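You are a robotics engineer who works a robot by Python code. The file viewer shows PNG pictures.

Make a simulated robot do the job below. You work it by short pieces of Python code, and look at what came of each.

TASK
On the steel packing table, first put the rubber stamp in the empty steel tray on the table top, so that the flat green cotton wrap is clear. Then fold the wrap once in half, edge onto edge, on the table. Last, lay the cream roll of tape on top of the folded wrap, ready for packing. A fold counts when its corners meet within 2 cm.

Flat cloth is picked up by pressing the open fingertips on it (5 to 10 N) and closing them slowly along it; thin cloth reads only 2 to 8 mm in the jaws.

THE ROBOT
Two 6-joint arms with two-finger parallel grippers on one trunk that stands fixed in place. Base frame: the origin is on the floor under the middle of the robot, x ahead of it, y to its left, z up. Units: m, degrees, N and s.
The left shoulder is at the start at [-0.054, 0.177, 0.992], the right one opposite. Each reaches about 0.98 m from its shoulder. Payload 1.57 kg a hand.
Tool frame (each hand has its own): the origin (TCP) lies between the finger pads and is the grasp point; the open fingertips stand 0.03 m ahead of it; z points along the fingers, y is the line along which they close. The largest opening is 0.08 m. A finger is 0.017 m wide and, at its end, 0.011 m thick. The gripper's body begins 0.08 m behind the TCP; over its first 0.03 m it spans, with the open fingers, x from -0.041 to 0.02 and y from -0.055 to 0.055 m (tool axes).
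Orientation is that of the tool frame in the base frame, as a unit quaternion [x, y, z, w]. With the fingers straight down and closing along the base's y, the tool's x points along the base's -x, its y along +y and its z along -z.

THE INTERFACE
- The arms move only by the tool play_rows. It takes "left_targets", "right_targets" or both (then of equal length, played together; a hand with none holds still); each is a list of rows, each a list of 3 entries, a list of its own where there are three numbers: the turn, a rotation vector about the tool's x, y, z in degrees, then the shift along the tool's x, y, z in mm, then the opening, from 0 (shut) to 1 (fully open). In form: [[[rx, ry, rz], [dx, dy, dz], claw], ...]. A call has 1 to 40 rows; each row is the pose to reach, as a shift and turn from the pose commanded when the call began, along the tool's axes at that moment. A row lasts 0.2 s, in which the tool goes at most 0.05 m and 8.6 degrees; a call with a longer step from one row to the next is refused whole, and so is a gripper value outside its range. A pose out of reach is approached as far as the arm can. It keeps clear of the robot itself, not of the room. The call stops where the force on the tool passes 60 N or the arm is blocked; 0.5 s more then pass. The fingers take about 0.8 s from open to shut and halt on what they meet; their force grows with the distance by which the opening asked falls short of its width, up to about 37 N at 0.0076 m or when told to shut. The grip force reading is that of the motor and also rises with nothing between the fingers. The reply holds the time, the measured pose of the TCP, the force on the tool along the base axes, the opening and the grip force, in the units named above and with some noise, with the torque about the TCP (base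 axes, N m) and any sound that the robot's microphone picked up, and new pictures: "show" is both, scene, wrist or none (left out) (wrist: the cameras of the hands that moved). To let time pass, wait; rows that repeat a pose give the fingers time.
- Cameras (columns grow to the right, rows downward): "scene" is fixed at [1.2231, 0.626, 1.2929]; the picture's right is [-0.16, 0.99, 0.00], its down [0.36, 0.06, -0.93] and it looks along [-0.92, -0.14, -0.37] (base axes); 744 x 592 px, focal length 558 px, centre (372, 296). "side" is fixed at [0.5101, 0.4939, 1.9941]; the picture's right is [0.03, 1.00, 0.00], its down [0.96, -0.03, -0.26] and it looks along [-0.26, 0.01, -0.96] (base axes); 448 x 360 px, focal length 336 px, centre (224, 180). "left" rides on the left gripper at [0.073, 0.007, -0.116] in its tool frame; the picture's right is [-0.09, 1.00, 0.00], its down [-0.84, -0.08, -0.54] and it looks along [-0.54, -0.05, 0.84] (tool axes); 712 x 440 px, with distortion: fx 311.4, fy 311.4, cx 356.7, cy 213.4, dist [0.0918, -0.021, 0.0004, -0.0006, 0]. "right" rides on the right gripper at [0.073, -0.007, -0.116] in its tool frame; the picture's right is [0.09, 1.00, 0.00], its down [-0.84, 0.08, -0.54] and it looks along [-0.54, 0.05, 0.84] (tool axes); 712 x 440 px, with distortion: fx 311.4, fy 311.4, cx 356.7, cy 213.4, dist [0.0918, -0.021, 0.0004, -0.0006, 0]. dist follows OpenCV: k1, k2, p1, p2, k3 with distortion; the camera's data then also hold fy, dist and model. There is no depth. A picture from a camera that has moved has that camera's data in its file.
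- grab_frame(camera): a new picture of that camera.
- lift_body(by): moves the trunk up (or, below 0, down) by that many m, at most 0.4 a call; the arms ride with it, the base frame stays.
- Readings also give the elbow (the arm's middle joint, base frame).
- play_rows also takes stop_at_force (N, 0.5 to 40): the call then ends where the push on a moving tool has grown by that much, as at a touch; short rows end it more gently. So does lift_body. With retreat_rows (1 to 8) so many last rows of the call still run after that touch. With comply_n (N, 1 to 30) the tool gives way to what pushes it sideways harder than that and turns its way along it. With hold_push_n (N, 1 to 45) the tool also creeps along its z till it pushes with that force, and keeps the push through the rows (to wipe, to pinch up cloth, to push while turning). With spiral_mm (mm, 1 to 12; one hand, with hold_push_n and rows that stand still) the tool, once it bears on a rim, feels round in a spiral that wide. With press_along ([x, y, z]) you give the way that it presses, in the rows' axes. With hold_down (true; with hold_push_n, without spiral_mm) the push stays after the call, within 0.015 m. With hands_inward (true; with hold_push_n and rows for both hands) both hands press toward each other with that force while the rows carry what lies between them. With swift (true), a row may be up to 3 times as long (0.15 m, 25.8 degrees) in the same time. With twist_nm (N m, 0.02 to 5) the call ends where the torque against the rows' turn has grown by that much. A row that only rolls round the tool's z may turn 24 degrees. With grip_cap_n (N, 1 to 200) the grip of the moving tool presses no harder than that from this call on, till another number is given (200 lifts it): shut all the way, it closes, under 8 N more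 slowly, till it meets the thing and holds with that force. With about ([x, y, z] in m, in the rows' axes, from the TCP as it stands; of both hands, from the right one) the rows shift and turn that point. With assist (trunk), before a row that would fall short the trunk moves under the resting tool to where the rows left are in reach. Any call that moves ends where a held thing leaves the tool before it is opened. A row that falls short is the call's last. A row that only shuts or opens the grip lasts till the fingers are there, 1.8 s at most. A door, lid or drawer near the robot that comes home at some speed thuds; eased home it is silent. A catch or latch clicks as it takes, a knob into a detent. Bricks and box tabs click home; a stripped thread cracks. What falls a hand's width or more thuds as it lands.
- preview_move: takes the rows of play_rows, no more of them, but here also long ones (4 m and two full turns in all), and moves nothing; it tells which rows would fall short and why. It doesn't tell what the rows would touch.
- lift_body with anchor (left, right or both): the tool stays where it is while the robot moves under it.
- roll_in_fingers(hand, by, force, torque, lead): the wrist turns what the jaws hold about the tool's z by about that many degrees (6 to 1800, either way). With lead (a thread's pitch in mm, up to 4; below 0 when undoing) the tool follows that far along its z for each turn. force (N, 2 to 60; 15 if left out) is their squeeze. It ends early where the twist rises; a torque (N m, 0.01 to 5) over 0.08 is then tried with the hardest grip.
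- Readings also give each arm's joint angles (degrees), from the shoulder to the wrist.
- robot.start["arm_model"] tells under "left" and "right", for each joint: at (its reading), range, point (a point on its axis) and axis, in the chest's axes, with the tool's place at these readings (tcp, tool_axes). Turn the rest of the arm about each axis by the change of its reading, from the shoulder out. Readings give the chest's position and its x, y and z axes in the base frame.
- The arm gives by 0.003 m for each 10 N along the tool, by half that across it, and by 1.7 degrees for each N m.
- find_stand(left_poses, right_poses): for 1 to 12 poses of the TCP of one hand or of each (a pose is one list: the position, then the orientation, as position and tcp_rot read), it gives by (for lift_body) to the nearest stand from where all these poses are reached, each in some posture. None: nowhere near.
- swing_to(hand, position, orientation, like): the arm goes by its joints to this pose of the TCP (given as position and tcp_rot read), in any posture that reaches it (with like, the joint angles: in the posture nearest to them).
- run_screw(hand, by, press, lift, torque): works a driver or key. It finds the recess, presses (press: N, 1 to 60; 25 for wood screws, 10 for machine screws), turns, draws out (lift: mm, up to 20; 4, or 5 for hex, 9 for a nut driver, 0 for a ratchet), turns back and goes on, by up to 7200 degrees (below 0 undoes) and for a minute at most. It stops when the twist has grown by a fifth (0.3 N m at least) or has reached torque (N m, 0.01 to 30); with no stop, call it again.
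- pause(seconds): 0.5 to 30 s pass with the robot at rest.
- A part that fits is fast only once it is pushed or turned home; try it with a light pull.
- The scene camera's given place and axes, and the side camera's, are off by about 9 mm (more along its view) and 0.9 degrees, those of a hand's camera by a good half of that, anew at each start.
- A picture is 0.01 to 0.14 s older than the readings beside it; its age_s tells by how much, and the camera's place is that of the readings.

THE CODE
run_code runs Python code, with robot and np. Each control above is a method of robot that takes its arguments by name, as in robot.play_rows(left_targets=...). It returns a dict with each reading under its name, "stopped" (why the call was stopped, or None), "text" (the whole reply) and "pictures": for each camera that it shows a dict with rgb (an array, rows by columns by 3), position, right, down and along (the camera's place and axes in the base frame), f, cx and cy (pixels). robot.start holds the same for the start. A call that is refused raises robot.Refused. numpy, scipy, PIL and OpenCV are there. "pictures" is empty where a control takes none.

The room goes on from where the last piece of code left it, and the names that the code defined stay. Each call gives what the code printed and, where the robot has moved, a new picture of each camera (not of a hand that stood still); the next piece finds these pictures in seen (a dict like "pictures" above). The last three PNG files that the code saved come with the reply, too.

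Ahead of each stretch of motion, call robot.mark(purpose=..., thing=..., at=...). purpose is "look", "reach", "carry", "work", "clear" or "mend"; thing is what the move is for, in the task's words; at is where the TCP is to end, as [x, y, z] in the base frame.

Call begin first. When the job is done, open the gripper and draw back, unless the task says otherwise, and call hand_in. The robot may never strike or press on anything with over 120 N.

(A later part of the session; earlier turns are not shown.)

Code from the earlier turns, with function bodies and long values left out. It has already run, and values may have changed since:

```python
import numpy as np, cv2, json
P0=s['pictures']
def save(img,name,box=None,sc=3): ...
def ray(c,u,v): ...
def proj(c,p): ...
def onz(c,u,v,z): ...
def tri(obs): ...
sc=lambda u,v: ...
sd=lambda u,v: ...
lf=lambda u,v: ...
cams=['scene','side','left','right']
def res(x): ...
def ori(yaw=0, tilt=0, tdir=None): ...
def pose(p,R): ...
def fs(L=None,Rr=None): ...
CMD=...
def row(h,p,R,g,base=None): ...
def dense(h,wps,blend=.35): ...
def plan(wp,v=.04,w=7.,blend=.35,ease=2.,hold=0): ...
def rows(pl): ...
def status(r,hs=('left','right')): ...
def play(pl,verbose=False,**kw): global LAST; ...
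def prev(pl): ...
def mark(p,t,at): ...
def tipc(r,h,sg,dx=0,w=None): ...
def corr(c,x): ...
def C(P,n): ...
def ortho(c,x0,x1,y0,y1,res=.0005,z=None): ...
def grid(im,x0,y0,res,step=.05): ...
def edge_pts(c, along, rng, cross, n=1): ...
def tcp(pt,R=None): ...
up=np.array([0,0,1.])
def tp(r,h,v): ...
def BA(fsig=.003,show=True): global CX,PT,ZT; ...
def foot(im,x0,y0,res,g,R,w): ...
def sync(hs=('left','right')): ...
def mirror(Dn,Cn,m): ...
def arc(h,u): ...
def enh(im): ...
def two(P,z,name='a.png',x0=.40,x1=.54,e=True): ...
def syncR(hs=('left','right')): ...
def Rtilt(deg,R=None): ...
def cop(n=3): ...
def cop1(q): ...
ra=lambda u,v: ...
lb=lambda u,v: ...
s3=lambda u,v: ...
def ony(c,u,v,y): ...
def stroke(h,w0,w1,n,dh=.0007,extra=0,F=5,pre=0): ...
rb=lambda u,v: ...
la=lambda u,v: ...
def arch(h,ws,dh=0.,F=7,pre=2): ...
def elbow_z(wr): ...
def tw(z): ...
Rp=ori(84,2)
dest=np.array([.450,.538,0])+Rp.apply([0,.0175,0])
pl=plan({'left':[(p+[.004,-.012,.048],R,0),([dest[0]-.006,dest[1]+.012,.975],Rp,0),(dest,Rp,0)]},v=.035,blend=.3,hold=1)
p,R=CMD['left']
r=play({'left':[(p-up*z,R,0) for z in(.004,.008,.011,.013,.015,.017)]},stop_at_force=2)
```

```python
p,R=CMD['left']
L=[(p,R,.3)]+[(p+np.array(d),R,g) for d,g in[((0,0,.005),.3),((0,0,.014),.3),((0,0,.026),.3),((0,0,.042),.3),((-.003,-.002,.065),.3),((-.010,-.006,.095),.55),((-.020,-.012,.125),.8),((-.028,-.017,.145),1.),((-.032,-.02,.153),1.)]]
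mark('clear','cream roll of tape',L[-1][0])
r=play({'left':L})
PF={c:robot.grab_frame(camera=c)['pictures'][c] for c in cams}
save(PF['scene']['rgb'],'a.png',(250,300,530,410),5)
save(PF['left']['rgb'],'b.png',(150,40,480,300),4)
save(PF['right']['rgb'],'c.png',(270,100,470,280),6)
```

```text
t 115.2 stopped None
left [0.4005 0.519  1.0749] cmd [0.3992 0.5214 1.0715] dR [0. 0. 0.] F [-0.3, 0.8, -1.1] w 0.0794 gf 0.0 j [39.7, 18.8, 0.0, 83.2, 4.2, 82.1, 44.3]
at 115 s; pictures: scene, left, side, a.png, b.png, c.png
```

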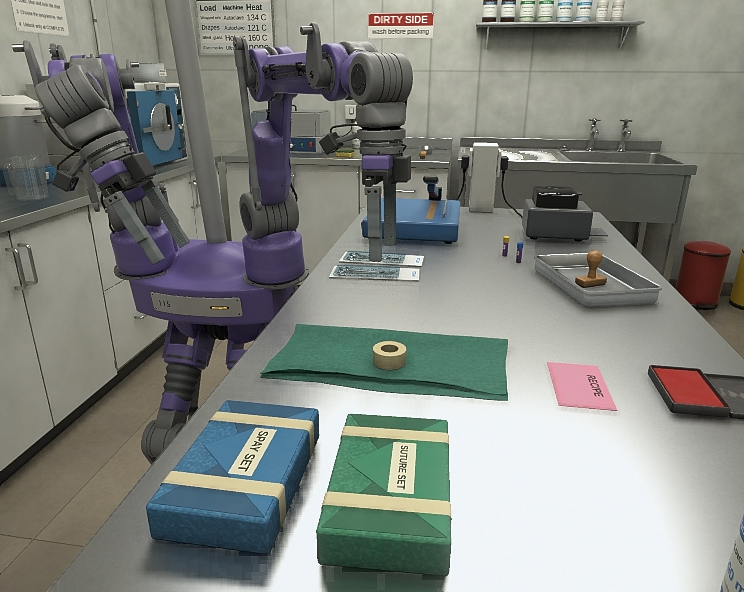

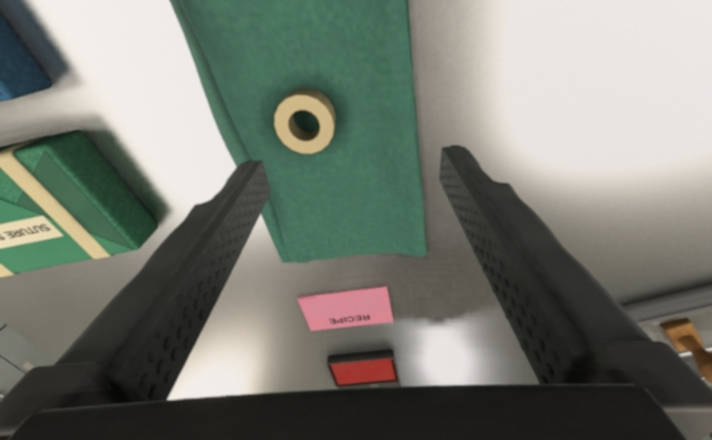

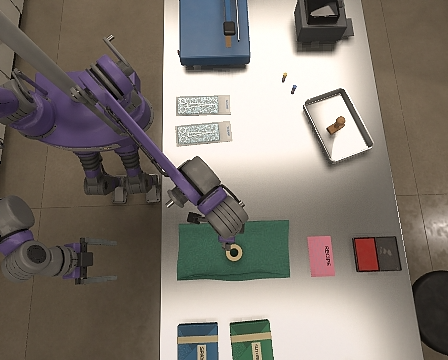

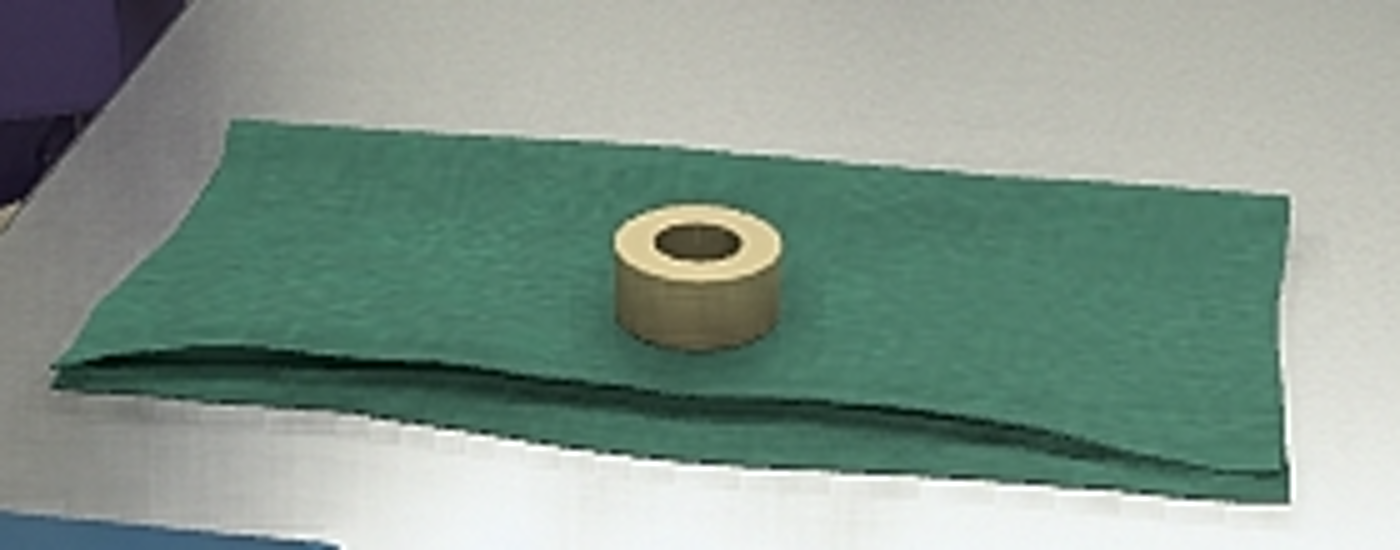

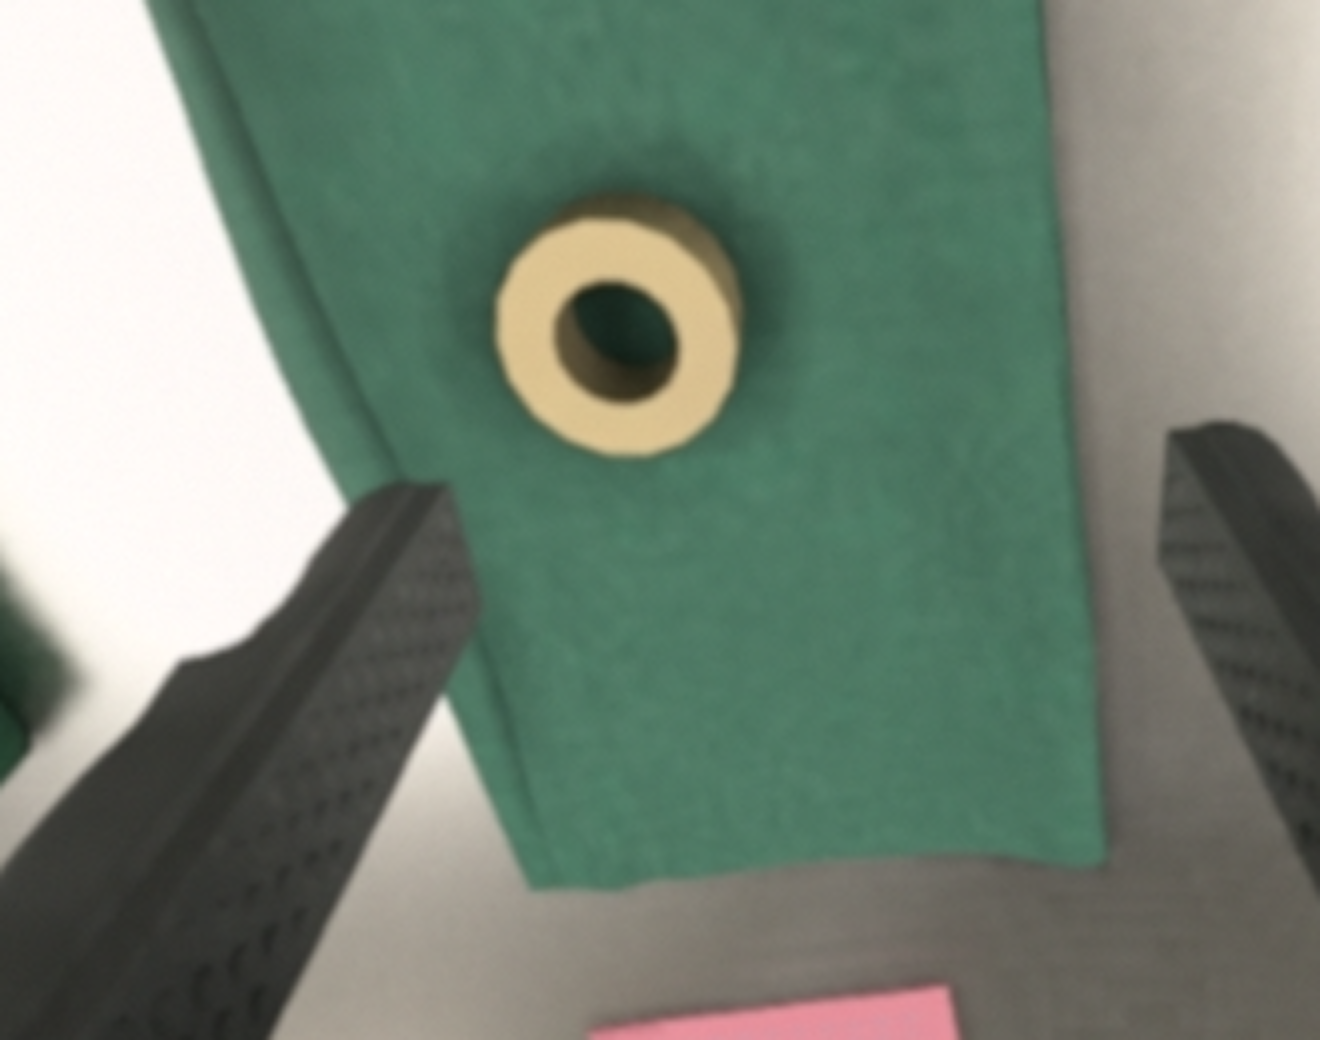

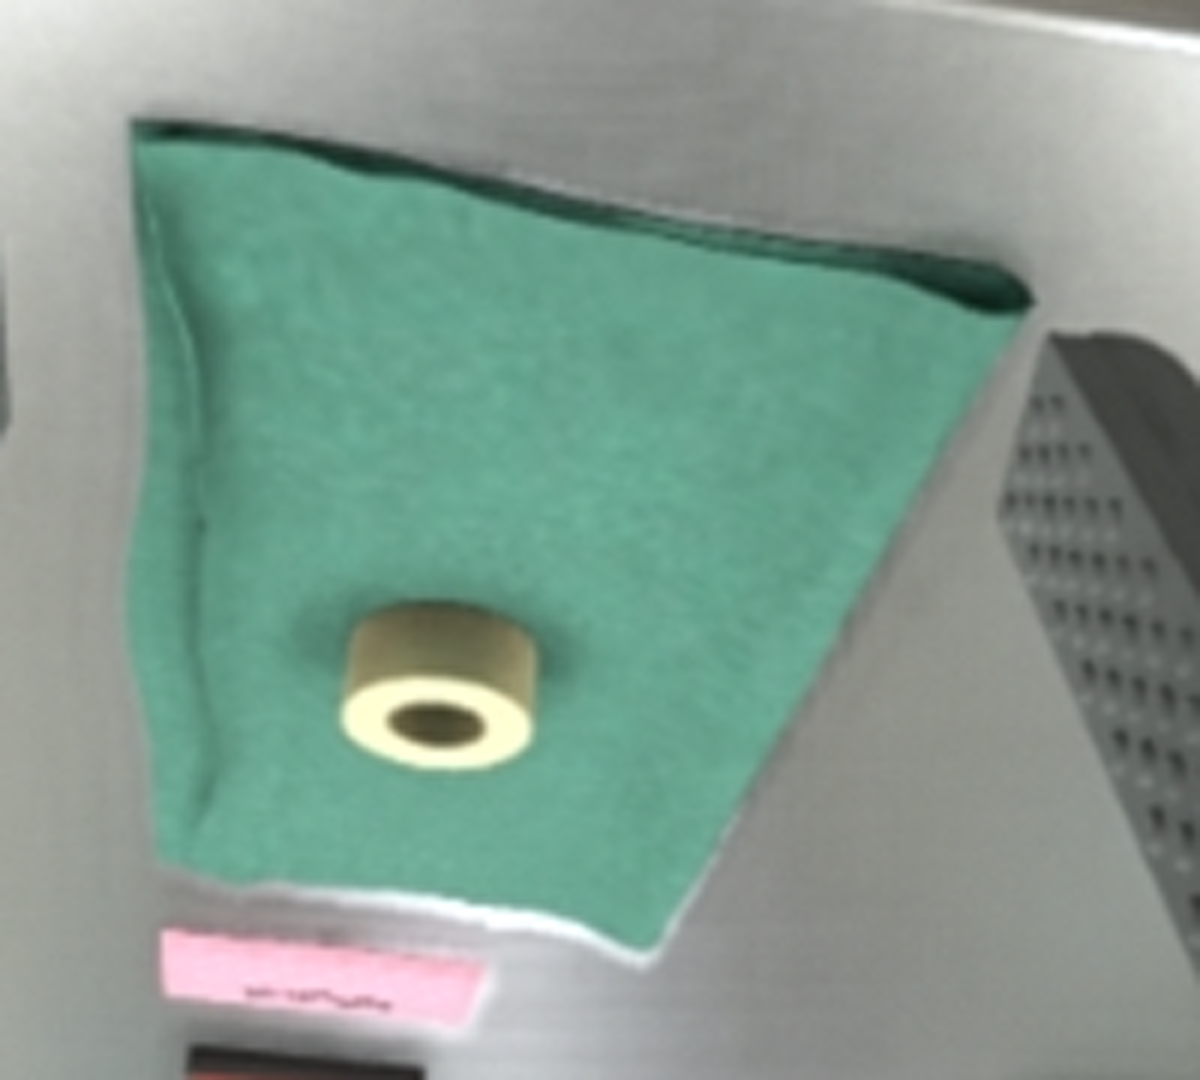

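```python
cl,cr,cs=C(PF,'left'),C(PF,'right'),C(PF,'scene')
s4=lambda u,v:(250+u/5,300+v/5)
a=tri([(cl,(150+531/4,40+890/4)),(cs,s4(1291,504))])[0];b=tri([(cl,(150+566/4,40+888/4)),(cs,s4(1286,467))])[0]
print('left pair',a,b,np.linalg.norm(a-b))
a=tri([(cr,(270+131/6,100+120/6)),(cs,s4(49,388))])[0];b=tri([(cr,(270+137/6,100+140/6)),(cs,s4(52,367))])[0]
print('right pair',a,b,np.linalg.norm(a-b))
d=np.abs(PF['scene']['rgb'].astype(int)-P0['scene']['rgb'].astype(int)).max(2)
save(np.dstack([np.clip(d*3,0,255).astype('u1')]*3),'a.png',sc=1.5)
```

```text
left pair [0.5329 0.7137 0.8807] [0.52   0.7125 0.8844] 0.013437313065639764
right pair [0.5288 0.3552 0.8813] [0.5266 0.3552 0.8866] 0.005770556826983861
at 115 s; pictures: a.png
```

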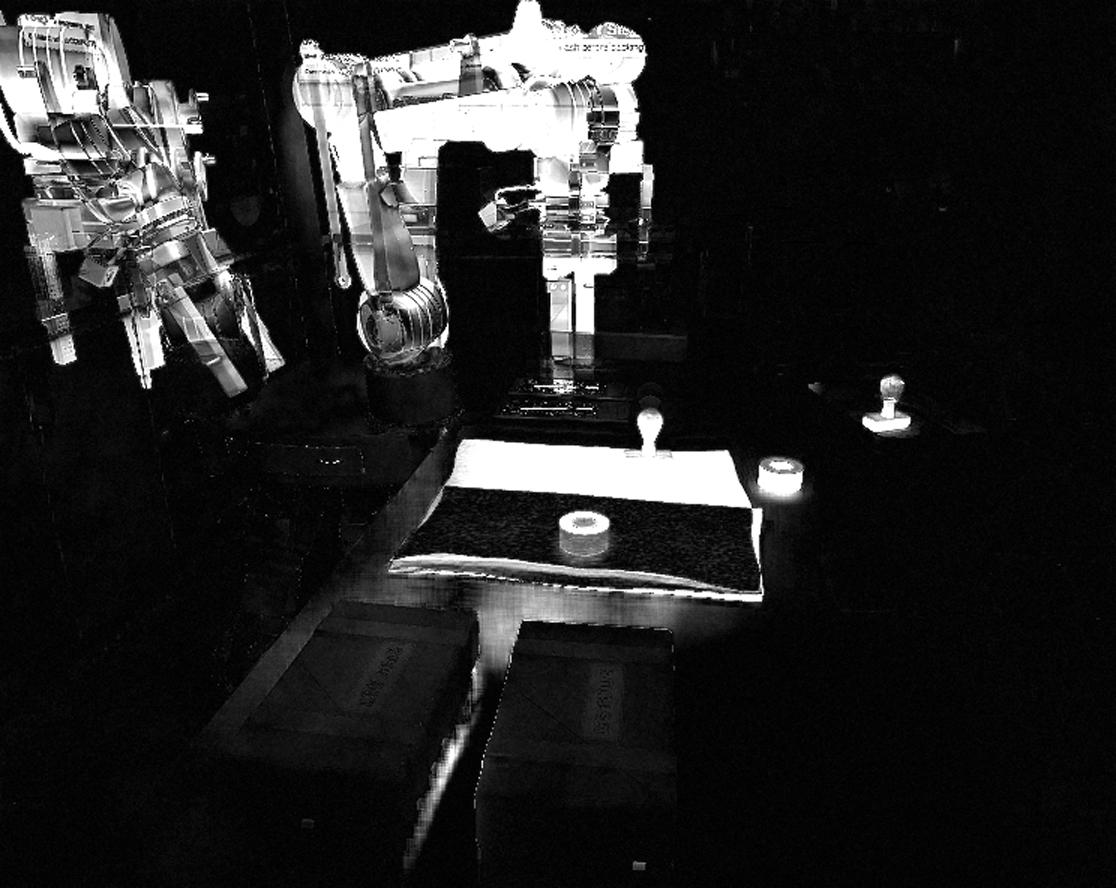

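Request:
hand_in()

```text
Handed in.
```

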